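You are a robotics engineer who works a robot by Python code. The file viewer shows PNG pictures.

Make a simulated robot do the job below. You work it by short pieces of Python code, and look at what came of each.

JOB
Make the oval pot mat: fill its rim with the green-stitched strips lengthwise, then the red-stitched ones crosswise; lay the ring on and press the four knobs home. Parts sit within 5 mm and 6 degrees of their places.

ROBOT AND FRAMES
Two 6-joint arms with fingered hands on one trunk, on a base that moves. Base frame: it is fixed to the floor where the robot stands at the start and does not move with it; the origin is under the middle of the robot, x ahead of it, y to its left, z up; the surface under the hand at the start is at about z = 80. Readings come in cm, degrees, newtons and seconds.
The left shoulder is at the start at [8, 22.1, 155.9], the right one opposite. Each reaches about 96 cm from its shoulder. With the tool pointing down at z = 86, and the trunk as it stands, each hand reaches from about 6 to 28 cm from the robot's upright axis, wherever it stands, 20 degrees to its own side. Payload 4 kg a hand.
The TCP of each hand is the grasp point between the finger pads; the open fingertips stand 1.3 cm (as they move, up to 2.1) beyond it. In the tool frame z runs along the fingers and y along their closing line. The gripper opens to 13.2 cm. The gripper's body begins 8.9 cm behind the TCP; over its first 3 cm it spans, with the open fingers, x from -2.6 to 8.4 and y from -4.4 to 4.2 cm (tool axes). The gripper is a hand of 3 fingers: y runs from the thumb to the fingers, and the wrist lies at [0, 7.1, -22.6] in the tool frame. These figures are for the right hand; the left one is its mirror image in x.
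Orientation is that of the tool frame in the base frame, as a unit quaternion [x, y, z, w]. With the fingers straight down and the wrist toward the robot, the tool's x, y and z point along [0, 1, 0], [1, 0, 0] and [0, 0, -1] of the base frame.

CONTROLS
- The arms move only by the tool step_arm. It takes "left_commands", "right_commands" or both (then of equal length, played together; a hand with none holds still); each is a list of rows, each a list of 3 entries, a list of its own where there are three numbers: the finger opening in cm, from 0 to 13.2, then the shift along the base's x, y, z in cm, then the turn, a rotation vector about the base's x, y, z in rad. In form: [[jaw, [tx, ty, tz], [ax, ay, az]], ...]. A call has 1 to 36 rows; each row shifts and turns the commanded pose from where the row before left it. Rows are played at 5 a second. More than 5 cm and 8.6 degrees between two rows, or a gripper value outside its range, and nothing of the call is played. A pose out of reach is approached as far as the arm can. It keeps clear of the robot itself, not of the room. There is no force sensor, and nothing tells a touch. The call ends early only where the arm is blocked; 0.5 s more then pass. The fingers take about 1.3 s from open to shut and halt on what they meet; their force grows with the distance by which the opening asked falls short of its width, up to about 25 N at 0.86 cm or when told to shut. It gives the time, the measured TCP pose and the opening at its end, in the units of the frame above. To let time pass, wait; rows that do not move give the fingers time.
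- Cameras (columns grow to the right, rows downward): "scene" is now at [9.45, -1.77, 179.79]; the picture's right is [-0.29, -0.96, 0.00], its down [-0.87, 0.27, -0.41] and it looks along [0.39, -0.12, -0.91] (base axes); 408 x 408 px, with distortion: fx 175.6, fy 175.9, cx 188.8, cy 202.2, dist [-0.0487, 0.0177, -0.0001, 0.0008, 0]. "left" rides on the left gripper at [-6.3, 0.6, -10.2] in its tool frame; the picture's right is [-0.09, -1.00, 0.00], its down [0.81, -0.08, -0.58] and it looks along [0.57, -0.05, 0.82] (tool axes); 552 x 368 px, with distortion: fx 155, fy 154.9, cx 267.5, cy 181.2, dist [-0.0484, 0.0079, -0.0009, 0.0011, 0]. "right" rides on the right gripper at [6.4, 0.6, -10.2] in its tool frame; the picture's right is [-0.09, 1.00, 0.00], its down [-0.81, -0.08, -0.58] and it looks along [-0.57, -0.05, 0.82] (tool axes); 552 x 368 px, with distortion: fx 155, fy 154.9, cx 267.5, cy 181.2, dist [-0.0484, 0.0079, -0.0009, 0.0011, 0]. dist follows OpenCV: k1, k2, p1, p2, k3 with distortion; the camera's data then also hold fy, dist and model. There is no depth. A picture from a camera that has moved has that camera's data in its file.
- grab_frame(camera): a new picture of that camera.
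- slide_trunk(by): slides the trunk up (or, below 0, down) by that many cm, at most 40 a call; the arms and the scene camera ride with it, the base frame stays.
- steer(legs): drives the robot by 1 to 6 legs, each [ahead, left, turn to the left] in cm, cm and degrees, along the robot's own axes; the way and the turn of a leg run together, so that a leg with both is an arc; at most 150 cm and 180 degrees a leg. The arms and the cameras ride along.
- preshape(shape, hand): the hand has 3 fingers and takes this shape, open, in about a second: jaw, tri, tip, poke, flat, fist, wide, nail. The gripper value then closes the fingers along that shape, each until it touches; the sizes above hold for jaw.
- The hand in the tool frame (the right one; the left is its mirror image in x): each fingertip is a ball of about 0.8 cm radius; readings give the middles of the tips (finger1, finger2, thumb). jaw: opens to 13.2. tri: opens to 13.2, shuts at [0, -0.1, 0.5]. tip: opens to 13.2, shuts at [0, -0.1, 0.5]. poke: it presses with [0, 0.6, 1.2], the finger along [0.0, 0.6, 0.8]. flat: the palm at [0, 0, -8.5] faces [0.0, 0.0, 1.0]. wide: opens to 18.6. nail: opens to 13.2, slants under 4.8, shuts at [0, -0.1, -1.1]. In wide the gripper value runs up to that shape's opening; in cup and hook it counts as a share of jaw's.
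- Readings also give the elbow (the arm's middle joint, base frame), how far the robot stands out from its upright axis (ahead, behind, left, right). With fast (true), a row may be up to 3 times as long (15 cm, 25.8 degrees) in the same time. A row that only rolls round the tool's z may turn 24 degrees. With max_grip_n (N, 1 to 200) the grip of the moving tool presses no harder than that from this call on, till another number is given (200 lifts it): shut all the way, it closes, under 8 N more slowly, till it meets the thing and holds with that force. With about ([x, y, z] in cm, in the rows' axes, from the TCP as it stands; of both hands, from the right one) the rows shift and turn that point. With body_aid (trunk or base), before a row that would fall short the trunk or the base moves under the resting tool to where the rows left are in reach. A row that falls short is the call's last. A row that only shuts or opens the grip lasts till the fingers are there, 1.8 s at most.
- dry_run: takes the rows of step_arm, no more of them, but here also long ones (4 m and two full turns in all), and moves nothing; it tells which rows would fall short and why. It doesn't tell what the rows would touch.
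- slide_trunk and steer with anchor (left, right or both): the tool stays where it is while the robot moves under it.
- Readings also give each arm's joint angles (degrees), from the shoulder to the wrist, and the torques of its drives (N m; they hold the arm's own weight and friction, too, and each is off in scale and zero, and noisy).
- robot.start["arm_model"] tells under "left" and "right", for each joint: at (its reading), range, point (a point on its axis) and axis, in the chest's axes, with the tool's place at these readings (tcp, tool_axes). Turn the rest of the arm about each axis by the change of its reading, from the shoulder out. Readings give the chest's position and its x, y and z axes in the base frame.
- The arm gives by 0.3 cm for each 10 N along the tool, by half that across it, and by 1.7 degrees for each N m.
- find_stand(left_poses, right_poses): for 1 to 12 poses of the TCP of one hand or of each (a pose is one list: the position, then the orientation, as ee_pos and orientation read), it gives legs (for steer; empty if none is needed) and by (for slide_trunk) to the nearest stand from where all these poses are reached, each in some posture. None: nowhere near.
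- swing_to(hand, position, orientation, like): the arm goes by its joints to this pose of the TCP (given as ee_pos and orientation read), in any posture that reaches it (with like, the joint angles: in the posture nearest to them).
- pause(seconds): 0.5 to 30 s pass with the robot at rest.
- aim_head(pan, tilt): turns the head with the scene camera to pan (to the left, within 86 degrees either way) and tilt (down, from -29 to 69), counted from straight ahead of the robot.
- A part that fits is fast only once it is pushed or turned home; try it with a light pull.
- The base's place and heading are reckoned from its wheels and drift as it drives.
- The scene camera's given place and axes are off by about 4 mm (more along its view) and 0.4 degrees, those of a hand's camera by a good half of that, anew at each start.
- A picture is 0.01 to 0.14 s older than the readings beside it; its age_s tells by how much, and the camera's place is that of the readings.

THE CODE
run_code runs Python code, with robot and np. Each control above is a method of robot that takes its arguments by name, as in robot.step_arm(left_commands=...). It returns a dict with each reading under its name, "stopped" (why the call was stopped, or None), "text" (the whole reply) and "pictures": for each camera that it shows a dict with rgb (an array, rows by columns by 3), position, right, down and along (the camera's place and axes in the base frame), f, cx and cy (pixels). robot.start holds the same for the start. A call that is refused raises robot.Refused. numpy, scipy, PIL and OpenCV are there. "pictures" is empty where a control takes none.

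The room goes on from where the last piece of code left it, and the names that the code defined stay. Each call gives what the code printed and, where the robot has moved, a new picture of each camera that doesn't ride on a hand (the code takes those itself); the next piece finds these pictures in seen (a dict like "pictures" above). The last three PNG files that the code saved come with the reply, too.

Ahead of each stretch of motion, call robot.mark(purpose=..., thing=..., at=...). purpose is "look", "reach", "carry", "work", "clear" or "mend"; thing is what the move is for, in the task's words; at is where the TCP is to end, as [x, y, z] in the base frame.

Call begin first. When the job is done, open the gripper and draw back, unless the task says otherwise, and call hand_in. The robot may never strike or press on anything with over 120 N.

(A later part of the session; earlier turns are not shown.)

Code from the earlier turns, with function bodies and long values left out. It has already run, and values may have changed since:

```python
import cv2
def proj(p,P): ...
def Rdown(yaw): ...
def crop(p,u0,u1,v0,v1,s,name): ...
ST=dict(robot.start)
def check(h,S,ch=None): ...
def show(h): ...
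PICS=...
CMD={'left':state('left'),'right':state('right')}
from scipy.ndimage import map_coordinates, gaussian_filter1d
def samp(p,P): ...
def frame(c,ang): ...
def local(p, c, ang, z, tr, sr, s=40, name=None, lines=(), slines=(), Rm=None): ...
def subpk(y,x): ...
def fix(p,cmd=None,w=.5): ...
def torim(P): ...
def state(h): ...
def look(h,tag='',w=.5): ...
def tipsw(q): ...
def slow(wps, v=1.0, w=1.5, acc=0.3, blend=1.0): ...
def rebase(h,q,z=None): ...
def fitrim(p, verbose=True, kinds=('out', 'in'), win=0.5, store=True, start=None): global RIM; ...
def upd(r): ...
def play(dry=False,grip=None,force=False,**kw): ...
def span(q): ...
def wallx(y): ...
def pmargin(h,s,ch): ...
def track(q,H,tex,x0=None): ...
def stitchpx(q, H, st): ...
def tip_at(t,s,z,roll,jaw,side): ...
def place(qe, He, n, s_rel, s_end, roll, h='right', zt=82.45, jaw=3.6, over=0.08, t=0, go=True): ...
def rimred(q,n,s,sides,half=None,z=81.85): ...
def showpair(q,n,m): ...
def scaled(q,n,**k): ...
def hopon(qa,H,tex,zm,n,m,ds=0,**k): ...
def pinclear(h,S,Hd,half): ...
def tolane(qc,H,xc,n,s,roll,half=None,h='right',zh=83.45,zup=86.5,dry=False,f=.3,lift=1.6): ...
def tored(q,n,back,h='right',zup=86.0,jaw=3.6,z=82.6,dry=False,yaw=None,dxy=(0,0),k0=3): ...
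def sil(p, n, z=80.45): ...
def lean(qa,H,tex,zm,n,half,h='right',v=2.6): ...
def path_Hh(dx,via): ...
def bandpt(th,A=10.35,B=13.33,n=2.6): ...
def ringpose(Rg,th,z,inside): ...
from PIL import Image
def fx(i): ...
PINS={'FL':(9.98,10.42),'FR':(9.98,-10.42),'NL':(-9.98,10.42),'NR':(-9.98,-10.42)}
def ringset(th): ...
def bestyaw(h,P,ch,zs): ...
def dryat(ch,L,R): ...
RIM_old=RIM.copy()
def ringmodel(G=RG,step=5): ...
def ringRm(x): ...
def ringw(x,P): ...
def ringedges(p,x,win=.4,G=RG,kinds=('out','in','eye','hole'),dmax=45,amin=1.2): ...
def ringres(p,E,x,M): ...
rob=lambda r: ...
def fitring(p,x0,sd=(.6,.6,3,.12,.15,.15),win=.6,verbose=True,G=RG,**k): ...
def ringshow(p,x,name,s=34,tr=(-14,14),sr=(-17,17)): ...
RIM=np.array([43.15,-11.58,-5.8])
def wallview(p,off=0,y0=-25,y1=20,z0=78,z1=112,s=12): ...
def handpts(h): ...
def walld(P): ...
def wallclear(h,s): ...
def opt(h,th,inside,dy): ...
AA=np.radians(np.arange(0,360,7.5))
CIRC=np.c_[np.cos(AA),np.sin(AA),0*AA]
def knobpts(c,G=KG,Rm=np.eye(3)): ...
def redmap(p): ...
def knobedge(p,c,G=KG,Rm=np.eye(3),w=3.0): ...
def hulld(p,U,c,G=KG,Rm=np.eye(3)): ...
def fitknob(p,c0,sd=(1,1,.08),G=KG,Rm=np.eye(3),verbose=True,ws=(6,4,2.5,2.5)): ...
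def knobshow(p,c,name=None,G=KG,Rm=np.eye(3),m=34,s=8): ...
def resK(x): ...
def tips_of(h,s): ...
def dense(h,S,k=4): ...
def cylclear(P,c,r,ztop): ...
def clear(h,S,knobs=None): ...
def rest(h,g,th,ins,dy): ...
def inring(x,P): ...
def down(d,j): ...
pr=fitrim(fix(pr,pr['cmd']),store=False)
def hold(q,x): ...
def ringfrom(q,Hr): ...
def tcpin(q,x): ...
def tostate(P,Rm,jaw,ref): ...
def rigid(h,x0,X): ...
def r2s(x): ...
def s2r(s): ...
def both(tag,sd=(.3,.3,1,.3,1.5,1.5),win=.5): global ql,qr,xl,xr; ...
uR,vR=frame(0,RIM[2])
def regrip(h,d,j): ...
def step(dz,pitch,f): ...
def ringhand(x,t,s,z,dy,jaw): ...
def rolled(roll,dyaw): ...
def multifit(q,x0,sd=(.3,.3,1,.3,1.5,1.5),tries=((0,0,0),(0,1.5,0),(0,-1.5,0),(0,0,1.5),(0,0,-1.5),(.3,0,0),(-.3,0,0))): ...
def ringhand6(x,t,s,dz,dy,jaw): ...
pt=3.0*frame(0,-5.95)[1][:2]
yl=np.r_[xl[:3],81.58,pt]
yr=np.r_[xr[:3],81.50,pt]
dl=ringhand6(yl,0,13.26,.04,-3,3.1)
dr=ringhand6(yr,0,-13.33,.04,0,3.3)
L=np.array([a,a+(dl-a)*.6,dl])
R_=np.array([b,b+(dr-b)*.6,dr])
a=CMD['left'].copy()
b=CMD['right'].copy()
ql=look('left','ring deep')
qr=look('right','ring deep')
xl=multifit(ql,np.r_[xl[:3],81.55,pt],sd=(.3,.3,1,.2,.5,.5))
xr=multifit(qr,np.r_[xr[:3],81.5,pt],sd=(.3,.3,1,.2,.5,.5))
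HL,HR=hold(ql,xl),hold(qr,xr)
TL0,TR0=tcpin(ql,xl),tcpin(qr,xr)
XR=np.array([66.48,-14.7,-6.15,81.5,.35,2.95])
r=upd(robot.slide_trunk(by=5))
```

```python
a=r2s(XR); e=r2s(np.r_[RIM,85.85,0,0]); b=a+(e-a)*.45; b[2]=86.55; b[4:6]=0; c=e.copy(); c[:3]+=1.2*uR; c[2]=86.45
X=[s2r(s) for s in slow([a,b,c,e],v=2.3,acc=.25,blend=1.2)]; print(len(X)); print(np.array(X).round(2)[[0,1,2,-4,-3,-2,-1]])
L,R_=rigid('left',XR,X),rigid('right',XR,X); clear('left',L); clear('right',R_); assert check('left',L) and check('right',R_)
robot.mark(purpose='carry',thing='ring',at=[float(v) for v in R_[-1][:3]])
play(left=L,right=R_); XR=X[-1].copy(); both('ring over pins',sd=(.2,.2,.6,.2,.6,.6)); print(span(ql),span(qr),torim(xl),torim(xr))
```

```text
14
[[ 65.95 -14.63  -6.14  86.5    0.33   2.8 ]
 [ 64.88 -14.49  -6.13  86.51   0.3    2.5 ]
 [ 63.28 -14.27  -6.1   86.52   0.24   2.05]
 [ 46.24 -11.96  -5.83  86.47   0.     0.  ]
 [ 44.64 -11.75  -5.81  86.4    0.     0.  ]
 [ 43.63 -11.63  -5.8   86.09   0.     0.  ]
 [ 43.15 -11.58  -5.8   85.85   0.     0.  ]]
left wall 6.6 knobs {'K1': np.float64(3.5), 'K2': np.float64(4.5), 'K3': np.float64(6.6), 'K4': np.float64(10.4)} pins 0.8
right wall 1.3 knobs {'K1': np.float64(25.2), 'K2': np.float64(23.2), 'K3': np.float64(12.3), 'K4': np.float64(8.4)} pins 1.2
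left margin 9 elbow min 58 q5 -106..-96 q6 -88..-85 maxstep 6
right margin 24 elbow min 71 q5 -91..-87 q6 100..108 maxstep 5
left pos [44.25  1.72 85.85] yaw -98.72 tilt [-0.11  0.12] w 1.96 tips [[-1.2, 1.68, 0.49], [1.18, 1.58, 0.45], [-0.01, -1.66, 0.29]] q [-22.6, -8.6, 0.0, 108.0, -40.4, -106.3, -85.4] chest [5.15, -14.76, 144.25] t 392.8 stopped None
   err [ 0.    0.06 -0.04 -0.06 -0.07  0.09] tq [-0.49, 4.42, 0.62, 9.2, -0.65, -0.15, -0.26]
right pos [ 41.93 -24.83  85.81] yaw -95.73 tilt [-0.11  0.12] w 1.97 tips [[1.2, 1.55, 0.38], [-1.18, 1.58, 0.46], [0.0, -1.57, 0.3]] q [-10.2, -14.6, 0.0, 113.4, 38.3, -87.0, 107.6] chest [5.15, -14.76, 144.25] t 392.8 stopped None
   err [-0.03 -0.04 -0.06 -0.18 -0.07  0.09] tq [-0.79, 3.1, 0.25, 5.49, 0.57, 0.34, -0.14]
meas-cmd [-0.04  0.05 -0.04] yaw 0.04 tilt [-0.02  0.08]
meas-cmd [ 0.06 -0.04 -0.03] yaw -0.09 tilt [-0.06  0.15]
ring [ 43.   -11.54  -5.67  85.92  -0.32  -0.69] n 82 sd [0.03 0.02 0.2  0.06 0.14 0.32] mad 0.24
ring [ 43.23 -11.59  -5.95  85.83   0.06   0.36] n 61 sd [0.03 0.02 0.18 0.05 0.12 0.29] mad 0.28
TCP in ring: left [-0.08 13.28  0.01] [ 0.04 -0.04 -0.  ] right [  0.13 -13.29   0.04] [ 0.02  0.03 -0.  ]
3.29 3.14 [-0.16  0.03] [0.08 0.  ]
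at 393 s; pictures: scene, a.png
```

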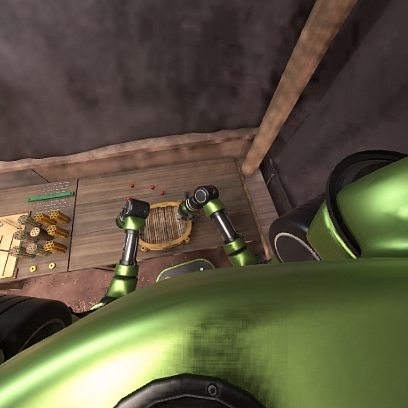

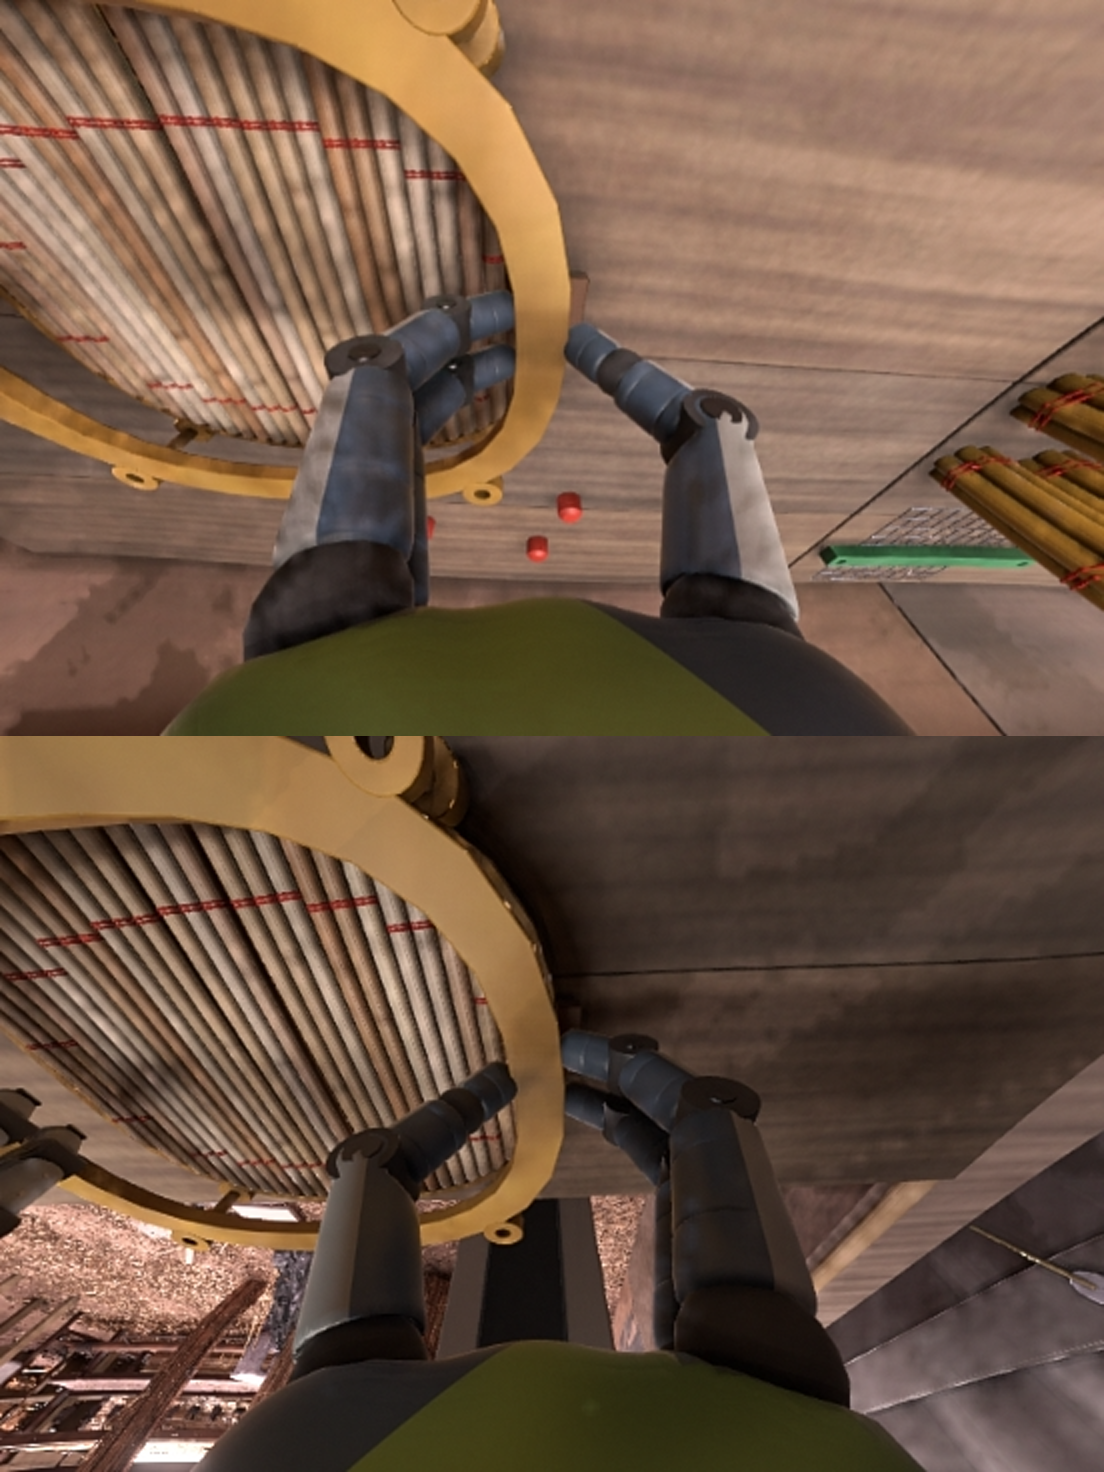

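```python
def redn(I): return (I[...,0]-I[...,1])/(I[...,0]+I[...,1]+6)
def matsamp(p,x,T,S_,z=82.3):
    u,v=frame(0,x[2]); return samp(p,np.array([x[0],x[1],z+(x[3] if len(x)>3 else 0)])+T[...,None]*u+S_[...,None]*v)
def stitches(p,x,ref=None,verbose=False):
    # middle of each stitch row along the strip (t), and the strip's middle across (s) from the stitch's two ends
    out={}
    for k,(s0,t0) in enumerate(STI):
        for sg in(-1,1):
            T,S_=np.meshgrid(sg*t0+np.arange(-.9,.91,.04),s0+np.arange(-1.1,1.11,.1),indexing='ij'); I=matsamp(p,x,T,S_)
            if np.isnan(I).any(): continue
            if ((I[...,2]>I[...,0]*.98).mean()>.02) or (((I[...,1]-I[...,2])/(I[...,1]+1)>.38).mean()>.1): continue
            r=redn(I); r=r-np.median(r,0); w=r.mean(1)
            if w.max()<.05: continue
            j=np.argmax(w); ww=np.clip(w-.3*w.max(),0,None)*(np.abs(T[:,0]-T[j,0])<.45); out[(k,sg)]=(ww*T[:,0]).sum()/ww.sum()
    return out
STI=[(-12.15,2.5),(-9.15,5.65),(-6.15,6.75),(-3.2,7.22),(0,7.33),(3.2,7.22),(6.2,6.75),(9.2,5.65),(12.15,2.5)]
def grooves(p,x,ts,srange):
    S1=np.arange(srange[0],srange[1],.025); T,S_=np.meshgrid(ts,S1,indexing='ij'); I=matsamp(p,x,T,S_,82.05).mean(0).mean(-1); f=np.log(I+5); f=gaussian_filter1d(f,2)-gaussian_filter1d(f,16); return S1,f
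ppl=[p for p in PICS if p['tag']=='placed'][-1]; ppl=fitrim(fix(ppl,ppl['cmd']),store=False,start=RIM_old); REF=stitches(ppl,ppl['rim']); REF2=stitches(pr,pr['rim'])
cl,cr=stitches(ql,RIM),stitches(qr,RIM)
for k in sorted(set(REF)|set(REF2)): print(k,*['%6.2f'%d[k] if k in d else '     -' for d in (REF,REF2,cl,cr)])
import matplotlib; matplotlib.use('Agg'); import matplotlib.pyplot as plt
fig,ax=plt.subplots(2,1,figsize=(13,7))
for p_,x_,n_ in((ppl,ppl['rim'],'placed'),(ql,RIM,'left')): ax[0].plot(*grooves(p_,x_,np.arange(-5.2,-3.4,.2) if n_=='left' else np.arange(3.2,5,.2),(2,11.2)),label=n_)
for p_,x_,n_ in((ppl,ppl['rim'],'placed'),(pr,pr['rim'],'stand2'),(qr,RIM,'right')): ax[1].plot(*grooves(p_,x_,np.arange(3.2,5,.2),(-11.2,-2)),label=n_)
for a_ in ax: a_.legend(); a_.grid()
plt.savefig('a.png',dpi=85); plt.close()
def overlay(p,x,xr_,name,s=3):
    im=cv2.resize(p['rgb'],None,fx=s,fy=s,interpolation=cv2.INTER_CUBIC); u,v=frame(0,x[2])
    for t,ss in PINS.values():
        c=np.array([x[0],x[1],0])+t*u+ss*v
        for r_,z,col in((1.2,82.2,(0,255,255)),(.35,82.2,(255,0,255)),(.35,84.1,(255,0,255))):
            for a_,b_ in np.nan_to_num(proj(p,c+CIRC[::2]*r_+[0,0,z]),nan=-9): cv2.circle(im,(int((a_+.5)*s),int((b_+.5)*s)),1,col,-1)
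    return im
Image.fromarray(overlay(ql,RIM,xl,None)[:800,:1000]).save('b.png'); Image.fromarray(overlay(qr,RIM,xr,None)[:800,:1000]).save('c.png')
```

```text
rim [ 43.36 -11.82  -5.99] moved [ 0.21 -0.24 -0.19] cam dz, lean [ 0.05 -0.02 -0.04] n 80 sd [0.06 0.06 0.54 0.02] mad 0.18
(0, -1)  -2.59  -2.55      -      -
(0, 1)   2.39   2.41   2.53      -
(1, -1)      -  -5.74      -      -
(1, 1)   5.63   5.62   5.75   5.75
(2, -1)  -6.85      -      -      -
(2, 1)   6.68      -   6.79      -
(3, -1)  -7.24      -  -7.17      -
(3, 1)   7.18   7.19   7.27   7.33
(4, -1)  -7.36      -  -7.32      -
(4, 1)   7.30   7.30      -   7.45
(5, -1)  -7.27      -  -7.22  -6.97
(5, 1)   7.14   7.16      -   7.30
(6, -1)  -6.74      -  -6.70  -6.46
(6, 1)   6.77   6.78      -   6.92
(7, -1)      -  -5.69      -  -5.49
(7, 1)   5.64   5.66      -      -
(8, -1)  -2.55  -2.47      -  -2.27
(8, 1)   2.41   2.49      -      -
Traceback (most recent call last):
  File "code211", line 22, in <module>
    import matplotlib; matplotlib.use('Agg'); import matplotlib.pyplot as plt
    ^^^^^^^^^^^^^^^^^
ModuleNotFoundError: No module named 'matplotlib'
at 393 s; pictures: none, as the robot has not moved
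```

```python
def gshift(pa,xa,pb,xb,ts,sr):
    S1,fa=grooves(pa,xa,ts,sr); _,fb=grooves(pb,xb,ts,sr); m=~np.isnan(fa+fb); sh=np.arange(-18,19); c=[np.nansum(fa[20:-20]*np.roll(fb,-k)[20:-20]) for k in sh]; return round(subpk(np.array(c),sh*.025)[0],2)
ts=np.arange(-5.2,-3.4,.2)
print('left vs placed ',[gshift(ppl,ppl['rim'],ql,RIM,np.arange(1.0,2.2,.2) if False else ts,sr) for sr in((-1,3),(1,5))],[gshift(pr,pr['rim'],ql,RIM,ts,sr) for sr in((1,5),(3,7),(5,9))])
ts=np.arange(3.2,5,.2)
print('right vs placed',[gshift(ppl,ppl['rim'],qr,RIM,ts,sr) for sr in((-10.5,-6.5),(-8,-4),(-5,-1))],'vs stand2',[gshift(pr,pr['rim'],qr,RIM,ts,sr) for sr in((-10.5,-6.5),(-8,-4),(-5,-1))])
def overlay(p,x,s=3):
    im=cv2.resize(p['rgb'],None,fx=s,fy=s,interpolation=cv2.INTER_CUBIC); u,v=frame(0,x[2])
    for t,ss in PINS.values():
        c=np.array([x[0],x[1],0])+t*u+ss*v
        for r_,z,col in((1.2,82.2,(0,255,255)),(.35,82.2,(255,0,255)),(.35,84.1,(255,0,255))):
            for a_,b_ in np.nan_to_num(proj(p,c+CIRC[::2]*r_+[0,0,z]),nan=-9): cv2.circle(im,(int((a_+.5)*s),int((b_+.5)*s)),1,col,-1)
    return im
ol=overlay(ql,RIM+[.07,0,0],6); orr=overlay(qr,RIM+[.15,0,0],6)
Image.fromarray(np.vstack([np.hstack([ol[0:330,1100:1650],ol[1180:1510,300:850]]),np.hstack([orr[0:330,950:1500],orr[1250:1580,450:1000]])])).save('a.png')
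A=[local(p_,x_,x_[2],82.2,(-9,9),(-14,14),s=40,slines=np.arange(-10.65,10.7,3.05)) for p_,x_ in((ql,RIM),(qr,RIM))]
Image.fromarray(A[0]).save('b.png'); Image.fromarray(A[1]).save('c.png')
```

```text
left vs placed  [np.float64(-0.29), np.float64(-0.28)] [nan, np.float64(-0.41), np.float64(-0.41)]
right vs placed [np.float64(0.21), np.float64(0.14), np.float64(0.08)] vs stand2 [np.float64(-0.05), np.float64(-0.06), np.float64(-0.03)]
at 393 s; pictures: a.png, b.png, c.png
```

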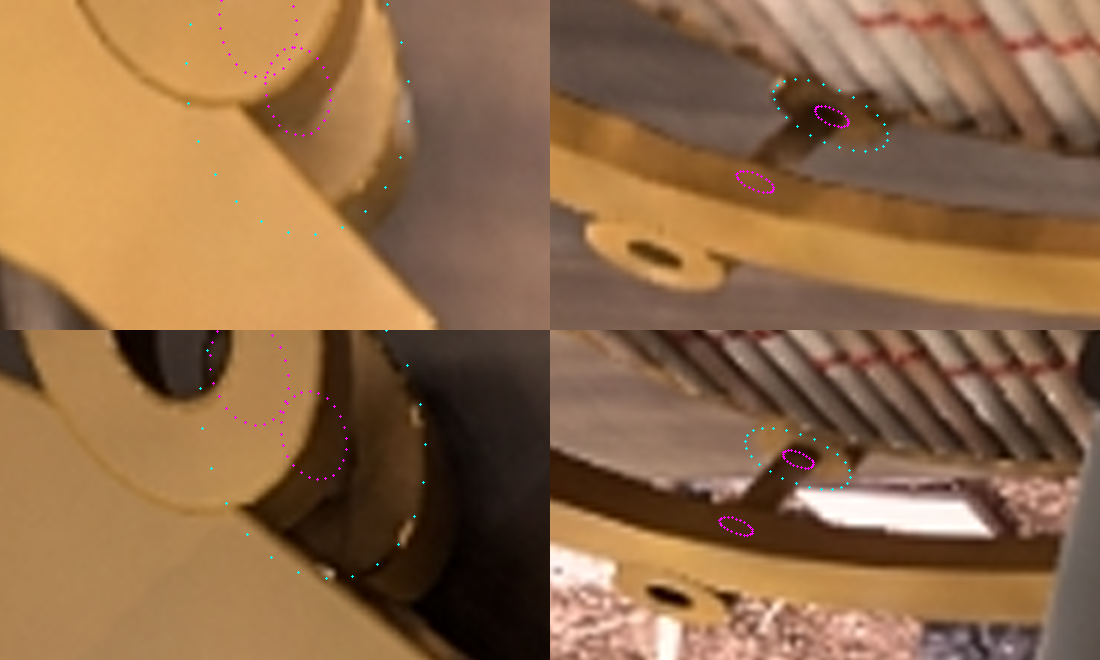

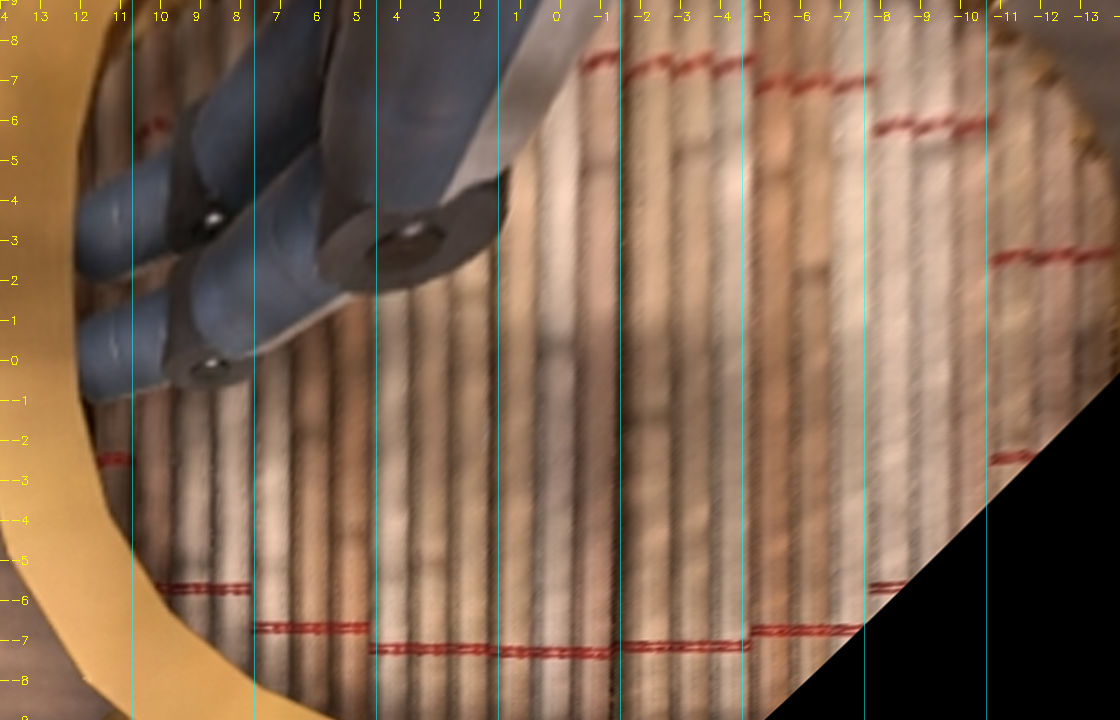

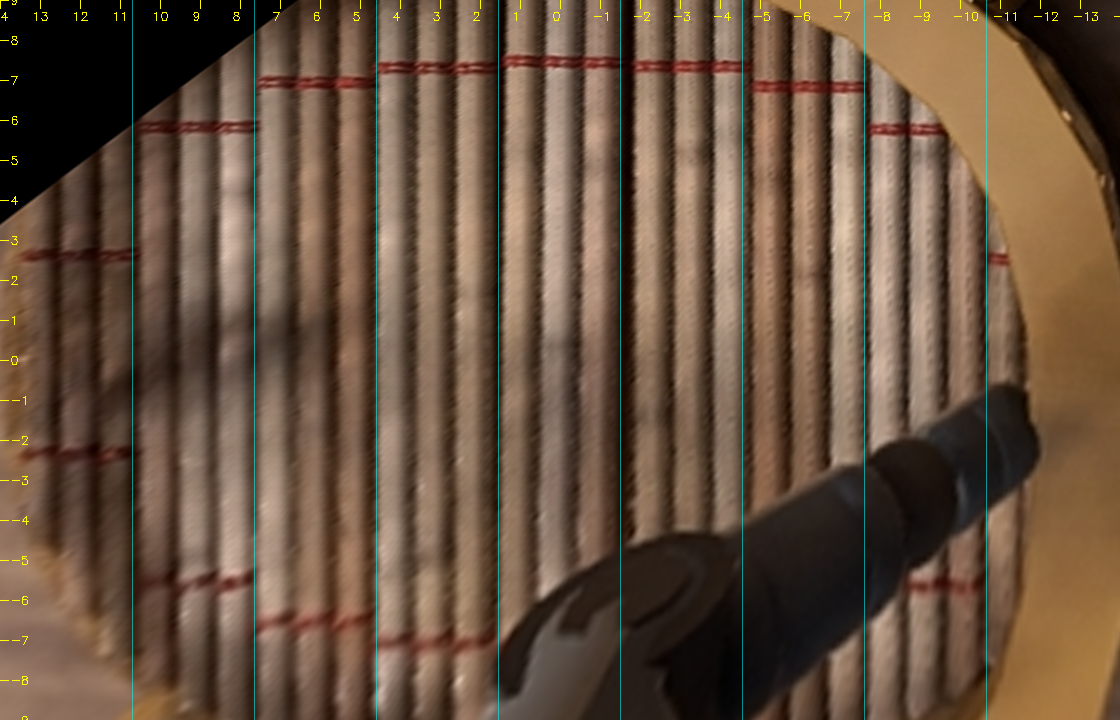

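```python
e=XR.copy(); e[:2]+=(.15*uR-.05*vR)[:2]
X=[np.r_[e[:3],z,0,0] for z in (85.5,85.15,84.85)]
L,R_=rigid('left',XR,X),rigid('right',XR,X)
robot.mark(purpose='carry',thing='ring',at=[float(v) for v in R_[-1][:3]-[0,0,1.3]])
play(left=L,right=R_); XR=X[-1].copy(); both('ring on pins',sd=(.2,.2,.6,.2,.6,.6)); print(torim(xl),torim(xr))
for q_ in (ql,qr): c_=stitches(q_,RIM); print([(k,round(c_[k]-REF[k],2)) for k in c_ if k in REF])
def eyes(p,x,names,m=24,s=7):
    out=[]
    for n in names:
        uv=proj(p,ringw(x,np.array([*PINS[n],0.]))); u0,v0=(np.nan_to_num(uv)-m).astype(int); v0=max(v0,0)
        im=cv2.resize(cv2.copyMakeBorder(p['rgb'],200,200,200,200,0)[v0+200:v0+200+2*m,u0+200:u0+200+2*m],None,fx=s,fy=s,interpolation=cv2.INTER_CUBIC); cv2.putText(im,p['cam']+' '+n,(4,16),0,.5,(0,255,255),1); out.append(im)
    return np.hstack(out)
Image.fromarray(np.vstack([eyes(ql,xl,('NL','FL','FR')),eyes(qr,xr,('FR','NR','NL'))])).save('b.png')
```

```text
left pos [44.33  1.77 84.86] yaw -98.72 tilt [-0.11  0.12] w 1.96 tips [[-1.2, 1.68, 0.49], [1.18, 1.58, 0.45], [-0.01, -1.66, 0.29]] q [-22.6, -8.4, 0.0, 106.2, -40.1, -105.1, -84.2] chest [5.1, -14.73, 144.25] t 394.0 stopped None
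   err [-0.06  0.17 -0.03 -0.06 -0.07  0.09] tq [0.38, 5.32, 0.92, 9.32, -0.77, 0.08, -0.13]
right pos [ 42.07 -25.09  84.92] yaw -95.73 tilt [0.01 0.23] w 2.0 tips [[1.2, 1.55, 0.38], [-1.17, 1.58, 0.42], [0.0, -1.57, 0.3]] q [-9.8, -14.3, 0.0, 111.5, 38.5, -86.0, 106.3] chest [5.1, -14.73, 144.25] t 394.0 stopped None
   err [-0.03 -0.23  0.05 -0.18  0.05  0.2 ] tq [0.1, 3.53, 0.27, 5.51, -0.07, 0.46, -0.41]
meas-cmd [-0.09  0.06 -0.04] yaw 0.0 tilt [-0.02  0.16]
meas-cmd [ 0.03 -0.18  0.05] yaw -0.06 tilt [0.04 0.19]
ring [ 43.17 -11.62  -5.47  84.91  -0.33  -0.02] n 84 sd [0.03 0.02 0.2  0.06 0.13 0.32] mad 0.23
ring [ 43.32 -11.66  -5.88  84.91  -0.     1.06] n 60 sd [0.03 0.02 0.2  0.05 0.12 0.3 ] mad 0.28
TCP in ring: left [-0.09 13.3   0.03] [ 0.03 -0.02  0.02] right [  0.17 -13.35  -0.03] [ 0.05 -0.03 -0.07]
[ 0.02 -0.04] [ 0.18 -0.06]
[((0, 1), np.float64(0.21)), ((1, 1), np.float64(0.18)), ((2, 1), np.float64(0.18)), ((3, -1), np.float64(0.14)), ((3, 1), np.float64(0.17)), ((4, -1), np.float64(0.11)), ((4, 1), np.float64(0.12)), ((5, -1), np.float64(0.11)), ((6, -1), np.float64(0.1))]
[((1, 1), np.float64(0.1)), ((3, 1), np.float64(0.09)), ((4, -1), np.float64(0.4)), ((4, 1), np.float64(0.1)), ((5, -1), np.float64(0.21)), ((5, 1), np.float64(0.09)), ((6, -1), np.float64(0.22))]
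at 394 s; pictures: scene, a.png, b.png
```

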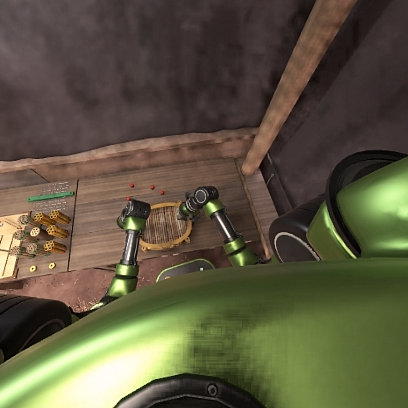

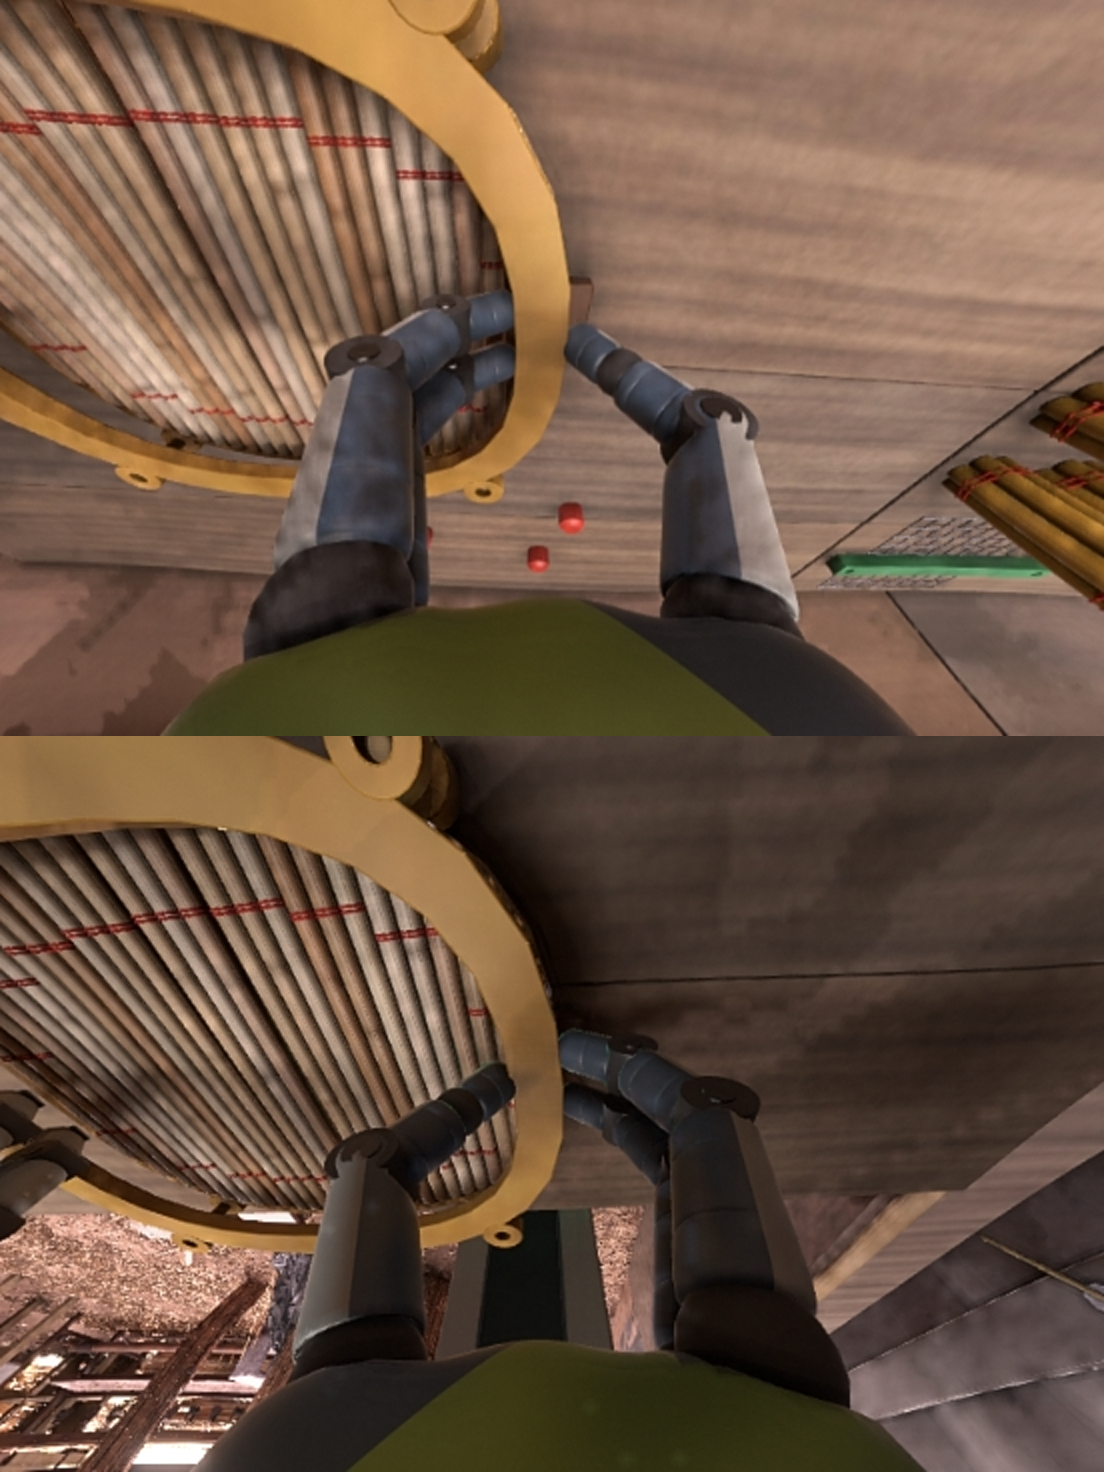

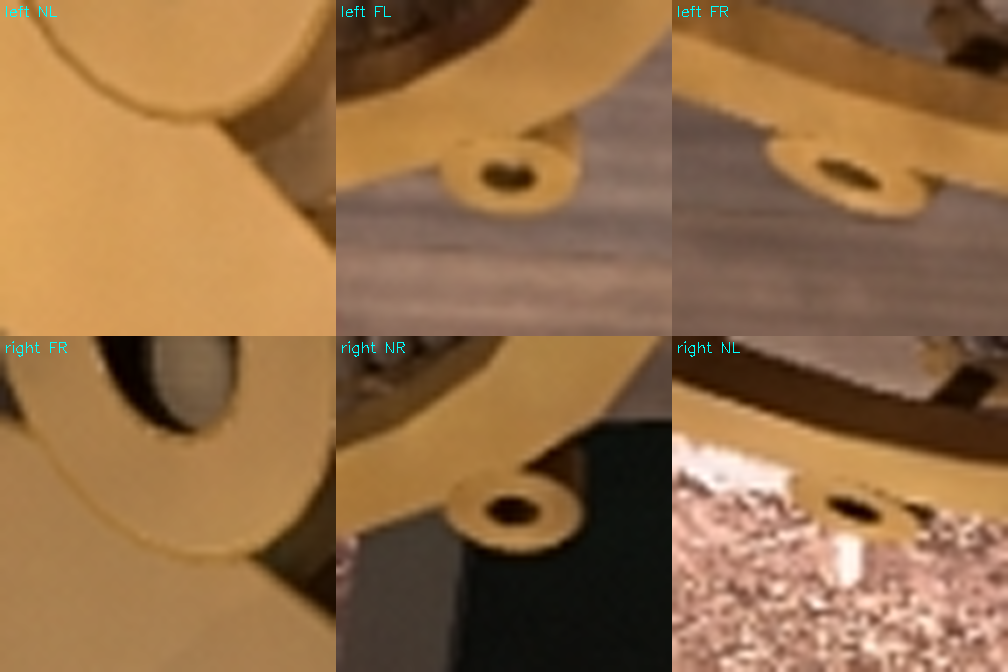

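```python
def patch(p,c,z,circles,R=2.0,s=110,ang=None,label=''):
    ang=RIM[2] if ang is None else ang
    im=local(p,c,ang,z,(-R,R),(-R,R),s,None); im=np.clip((im/ max(np.percentile(im,97),1))**.8*240,0,255).astype(np.uint8).copy()
    for r_ in circles:
        for a_ in AA[::2]: cv2.circle(im,(int((R-r_*np.sin(a_))*s),int((R-r_*np.cos(a_))*s)),1,(0,255,255),-1)
    cv2.putText(im,label,(30,int(2*R*s)-8),0,.55,(255,255,255),1); return im
def at(x,n): u,v=frame(0,x[2]); return np.array([x[0],x[1],0])+PINS[n][0]*u+PINS[n][1]*v
eNL=ringw(xl,np.array([*PINS['NL'],0.])); eFR=ringw(xr,np.array([*PINS['FR'],0.])); print(eNL.round(2),eFR.round(2),[ringw(xr,np.array([*PINS[n],0.]))[2].round(2) for n in PINS])
A=[patch(pr,at(pr['rim'],'FR'),82.2,(1.12,.35),label='before FR eye'),patch(pr,at(pr['rim'],'FR'),84.4,(.25,.35),label='before FR tip'),patch(ppl,at(ppl['rim'],'FL'),82.2,(1.12,.35),label='before FL eye')]
B=[patch(qr,eFR,eFR[2],(1.12,.47),label='FR ring eye'),patch(qr,eFR,84.4,(.25,),label='FR tip'),patch(qr,eFR,82.2,(1.12,),label='FR rim eye')]
C=[patch(ql,eNL,eNL[2],(1.12,.47),label='NL ring eye'),patch(ql,eNL,82.2,(1.12,),label='NL rim eye'),patch(qr,ringw(xr,np.array([*PINS['NL'],0.])),82.2,(1.12,.35),label='NL from right')]
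Image.fromarray(np.vstack([np.hstack(A),np.hstack(B),np.hstack(C)])).save('a.png')
A=[local(p_,x_,x_[2],82.2,(-9,9),(-12,12),s=50,slines=(-10.65,-7.67,-4.69,4.69,7.67,10.65)) for p_,x_ in((ql,xl),(qr,xr))]
Image.fromarray(A[0]).save('b.png'); Image.fromarray(A[1]).save('c.png')
for q_,x_ in ((ql,xl),(qr,xr)): c_=stitches(q_,x_[:3]); print([(k,round(c_[k]-REF[k],2)) for k in c_ if k in REF])
```

```text
[34.23 -0.3  84.84] [ 52.18 -23.04  84.75] [np.float64(84.7), np.float64(84.75), np.float64(85.07), np.float64(85.11)]
[((0, 1), np.float64(0.12)), ((1, 1), np.float64(0.11)), ((2, 1), np.float64(0.13)), ((3, -1), np.float64(0.1)), ((3, 1), np.float64(0.13)), ((4, -1), np.float64(0.09)), ((4, 1), np.float64(0.09)), ((5, -1), np.float64(0.1)), ((6, -1), np.float64(0.12))]
[((1, 1), np.float64(-0.07)), ((3, 1), np.float64(-0.09)), ((4, 1), np.float64(-0.08)), ((5, -1), np.float64(0.03)), ((5, 1), np.float64(-0.09)), ((6, -1), np.float64(0.03))]
at 394 s; pictures: a.png, b.png, c.png
```

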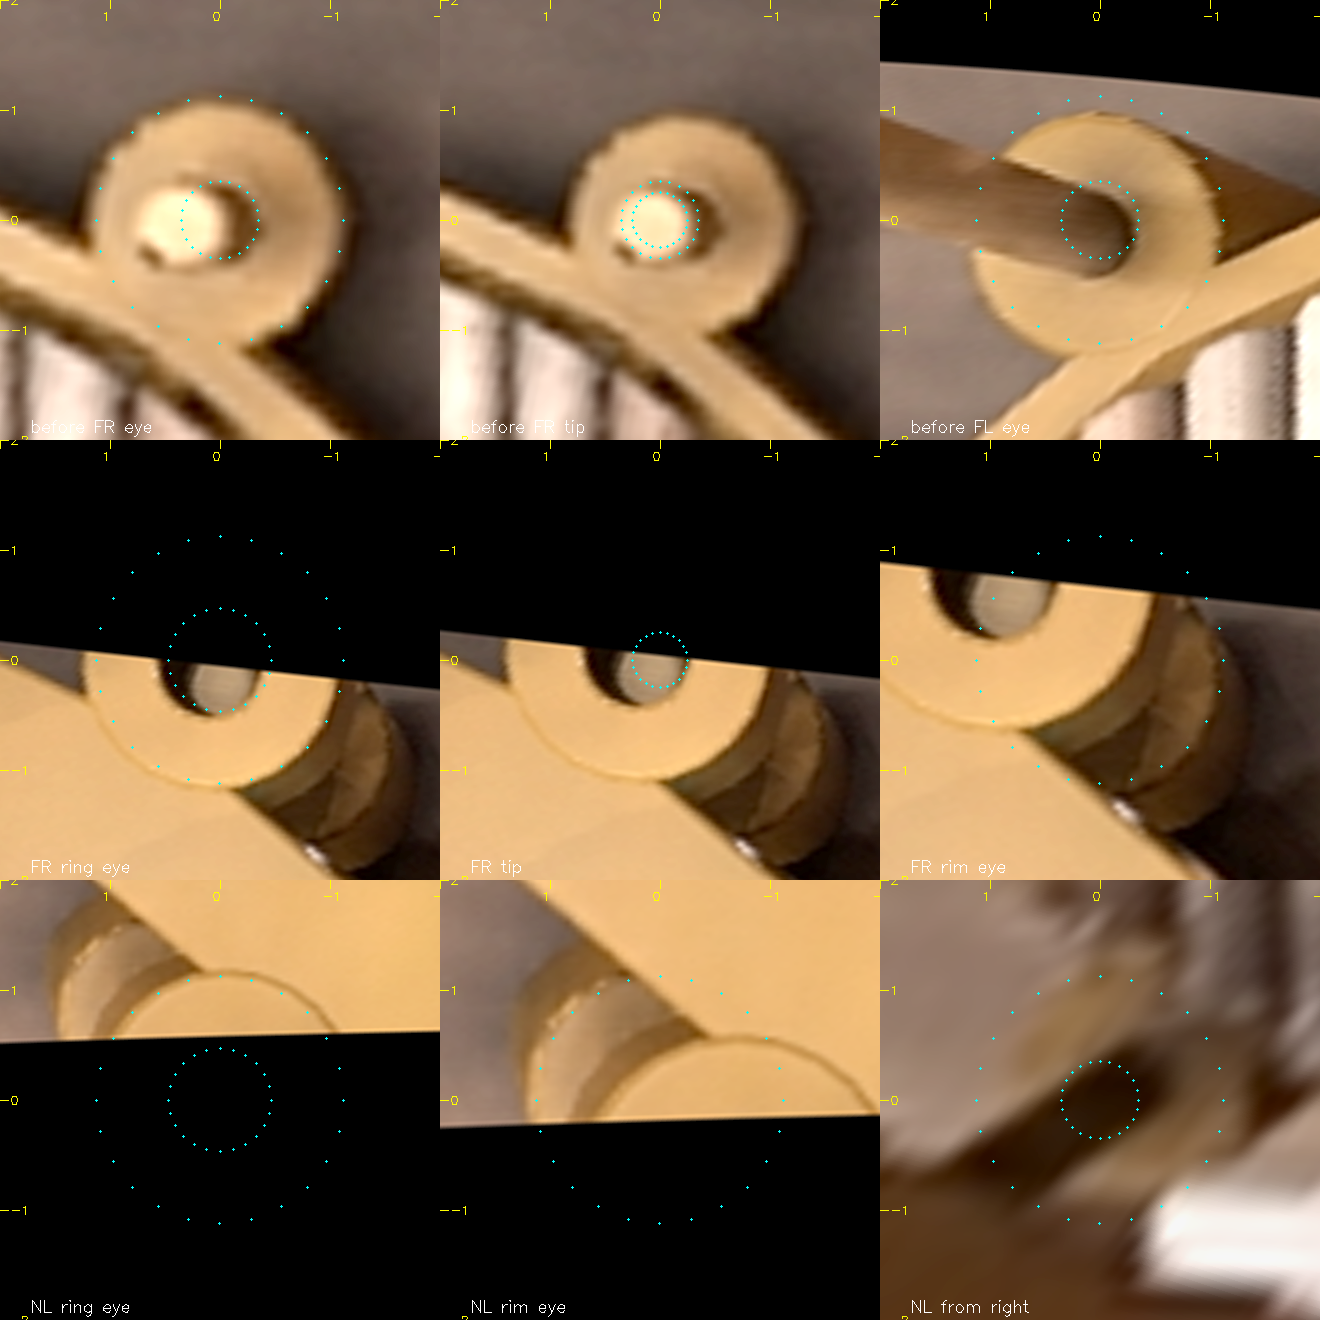

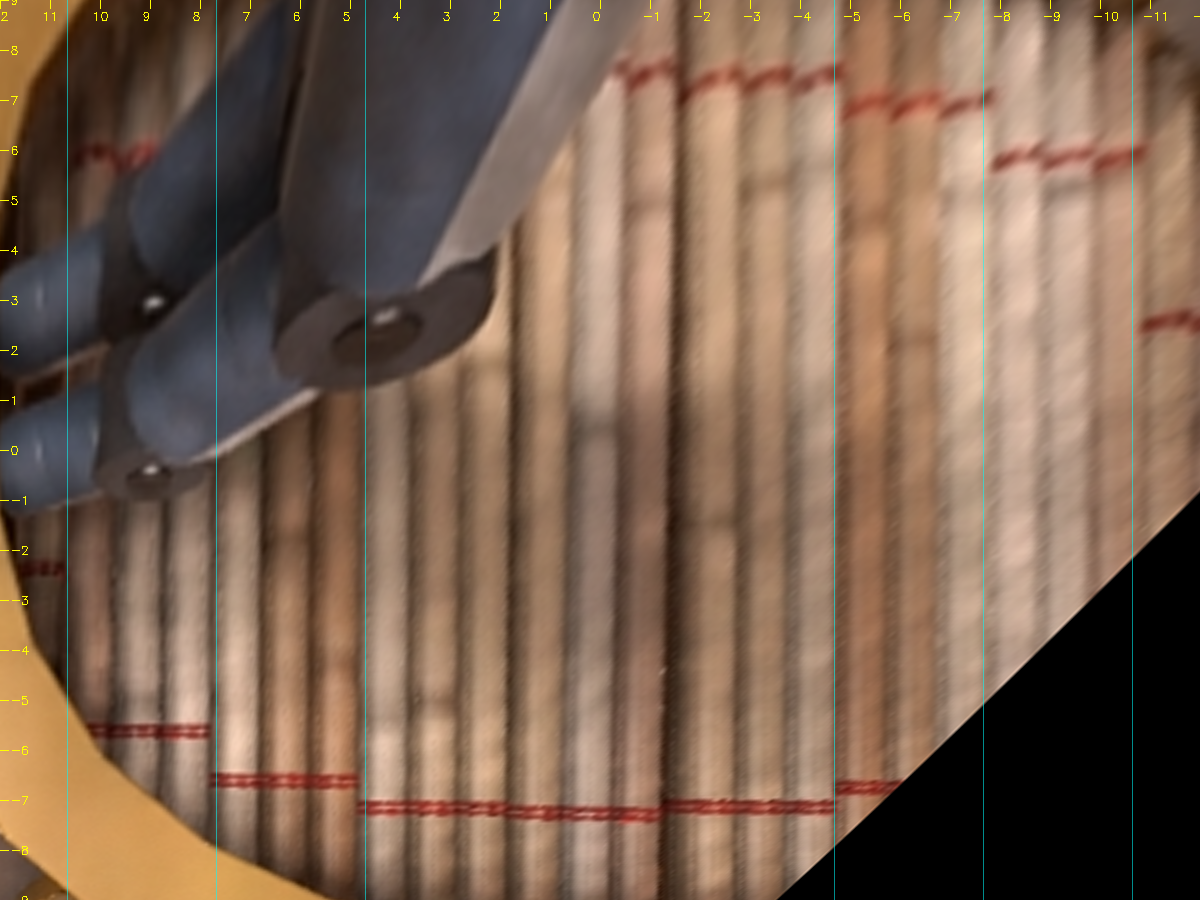

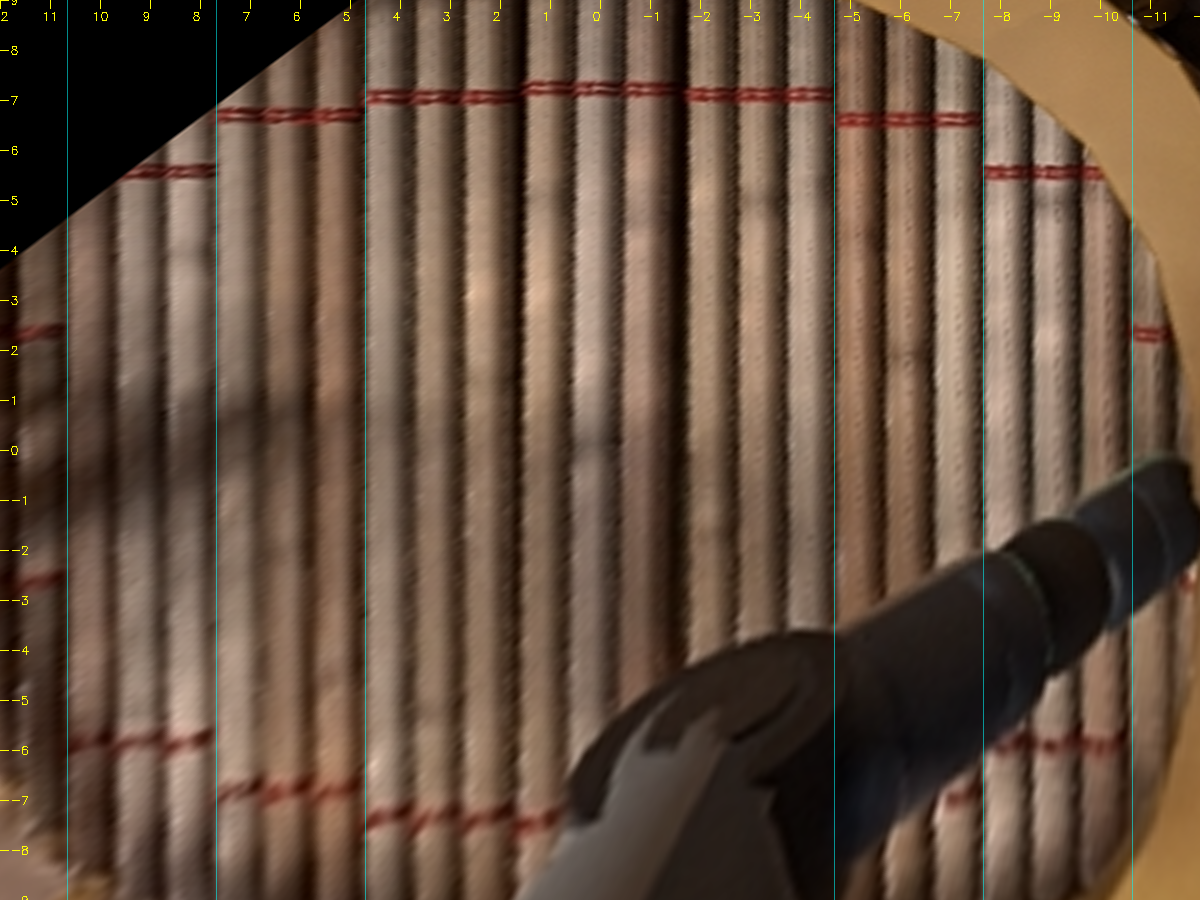

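```python
e=XR.copy(); e[:2]+=(-.035*uR)[:2]; e[2]-=.15
X=[np.r_[e[:3],z,0,0] for z in (84.7,84.45,84.15)]
L,R_=rigid('left',XR,X),rigid('right',XR,X)
play(left=L,right=R_); XR=X[-1].copy()
ql=look('left','ring down'); qr=look('right','ring down'); xl=multifit(ql,ringfrom(ql,HL)); xr=multifit(qr,ringfrom(qr,HR)); print((tcpin(ql,xl)-TL0).round(2),(tcpin(qr,xr)-TR0).round(2))
Image.fromarray(np.vstack([cv2.resize(q_['rgb'],None,fx=2,fy=2,interpolation=cv2.INTER_CUBIC) for q_ in (ql,qr)])).save('a.png')
Image.fromarray(np.vstack([eyes(ql,xl,('NL','FL','FR')),eyes(qr,xr,('FR','NR','NL'))])).save('b.png')
```

```text
left pos [44.28  1.58 84.21] yaw -98.72 tilt [-0.11  0.12] w 1.96 tips [[-1.2, 1.68, 0.49], [1.18, 1.58, 0.45], [-0.01, -1.66, 0.29]] q [-22.5, -8.5, 0.0, 105.2, -39.9, -104.2, -83.6] chest [5.15, -14.76, 144.25] t 395.0 stopped None
   err [-0.11 -0.02  0.02  0.09 -0.07  0.09] tq [0.21, 5.04, 0.87, 8.57, -0.71, -0.01, -0.21]
right pos [ 41.98 -24.9   84.16] yaw -95.73 tilt [0.01 0.11] w 2.0 tips [[1.2, 1.55, 0.38], [-1.17, 1.58, 0.42], [0.0, -1.57, 0.3]] q [-10.0, -14.5, 0.0, 110.4, 38.5, -84.9, 105.7] chest [5.15, -14.76, 144.25] t 395.0 stopped None
   err [-0.05 -0.05 -0.01 -0.03  0.04  0.08] tq [-1.17, 2.95, -0.25, 5.53, 0.41, 0.29, -0.24]
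meas-cmd [-0.08 -0.    0.  ] yaw 0.14 tilt [0.   0.05]
meas-cmd [ 0.03 -0.13  0.01] yaw 0.11 tilt [-0.04  0.14]
ring [ 43.14 -11.63  -5.49  84.24  -0.18  -0.43] n 77 sd [0.03 0.02 0.21 0.07 0.14 0.38] mad 0.26
ring [ 43.28 -11.63  -5.86  84.16   0.17   0.63] n 64 sd [0.03 0.02 0.21 0.06 0.13 0.36] mad 0.25
[ 0.06 -0.03 -0.03] [ 0.02 -0.03  0.  ]
at 395 s; pictures: scene, a.png, b.png
```

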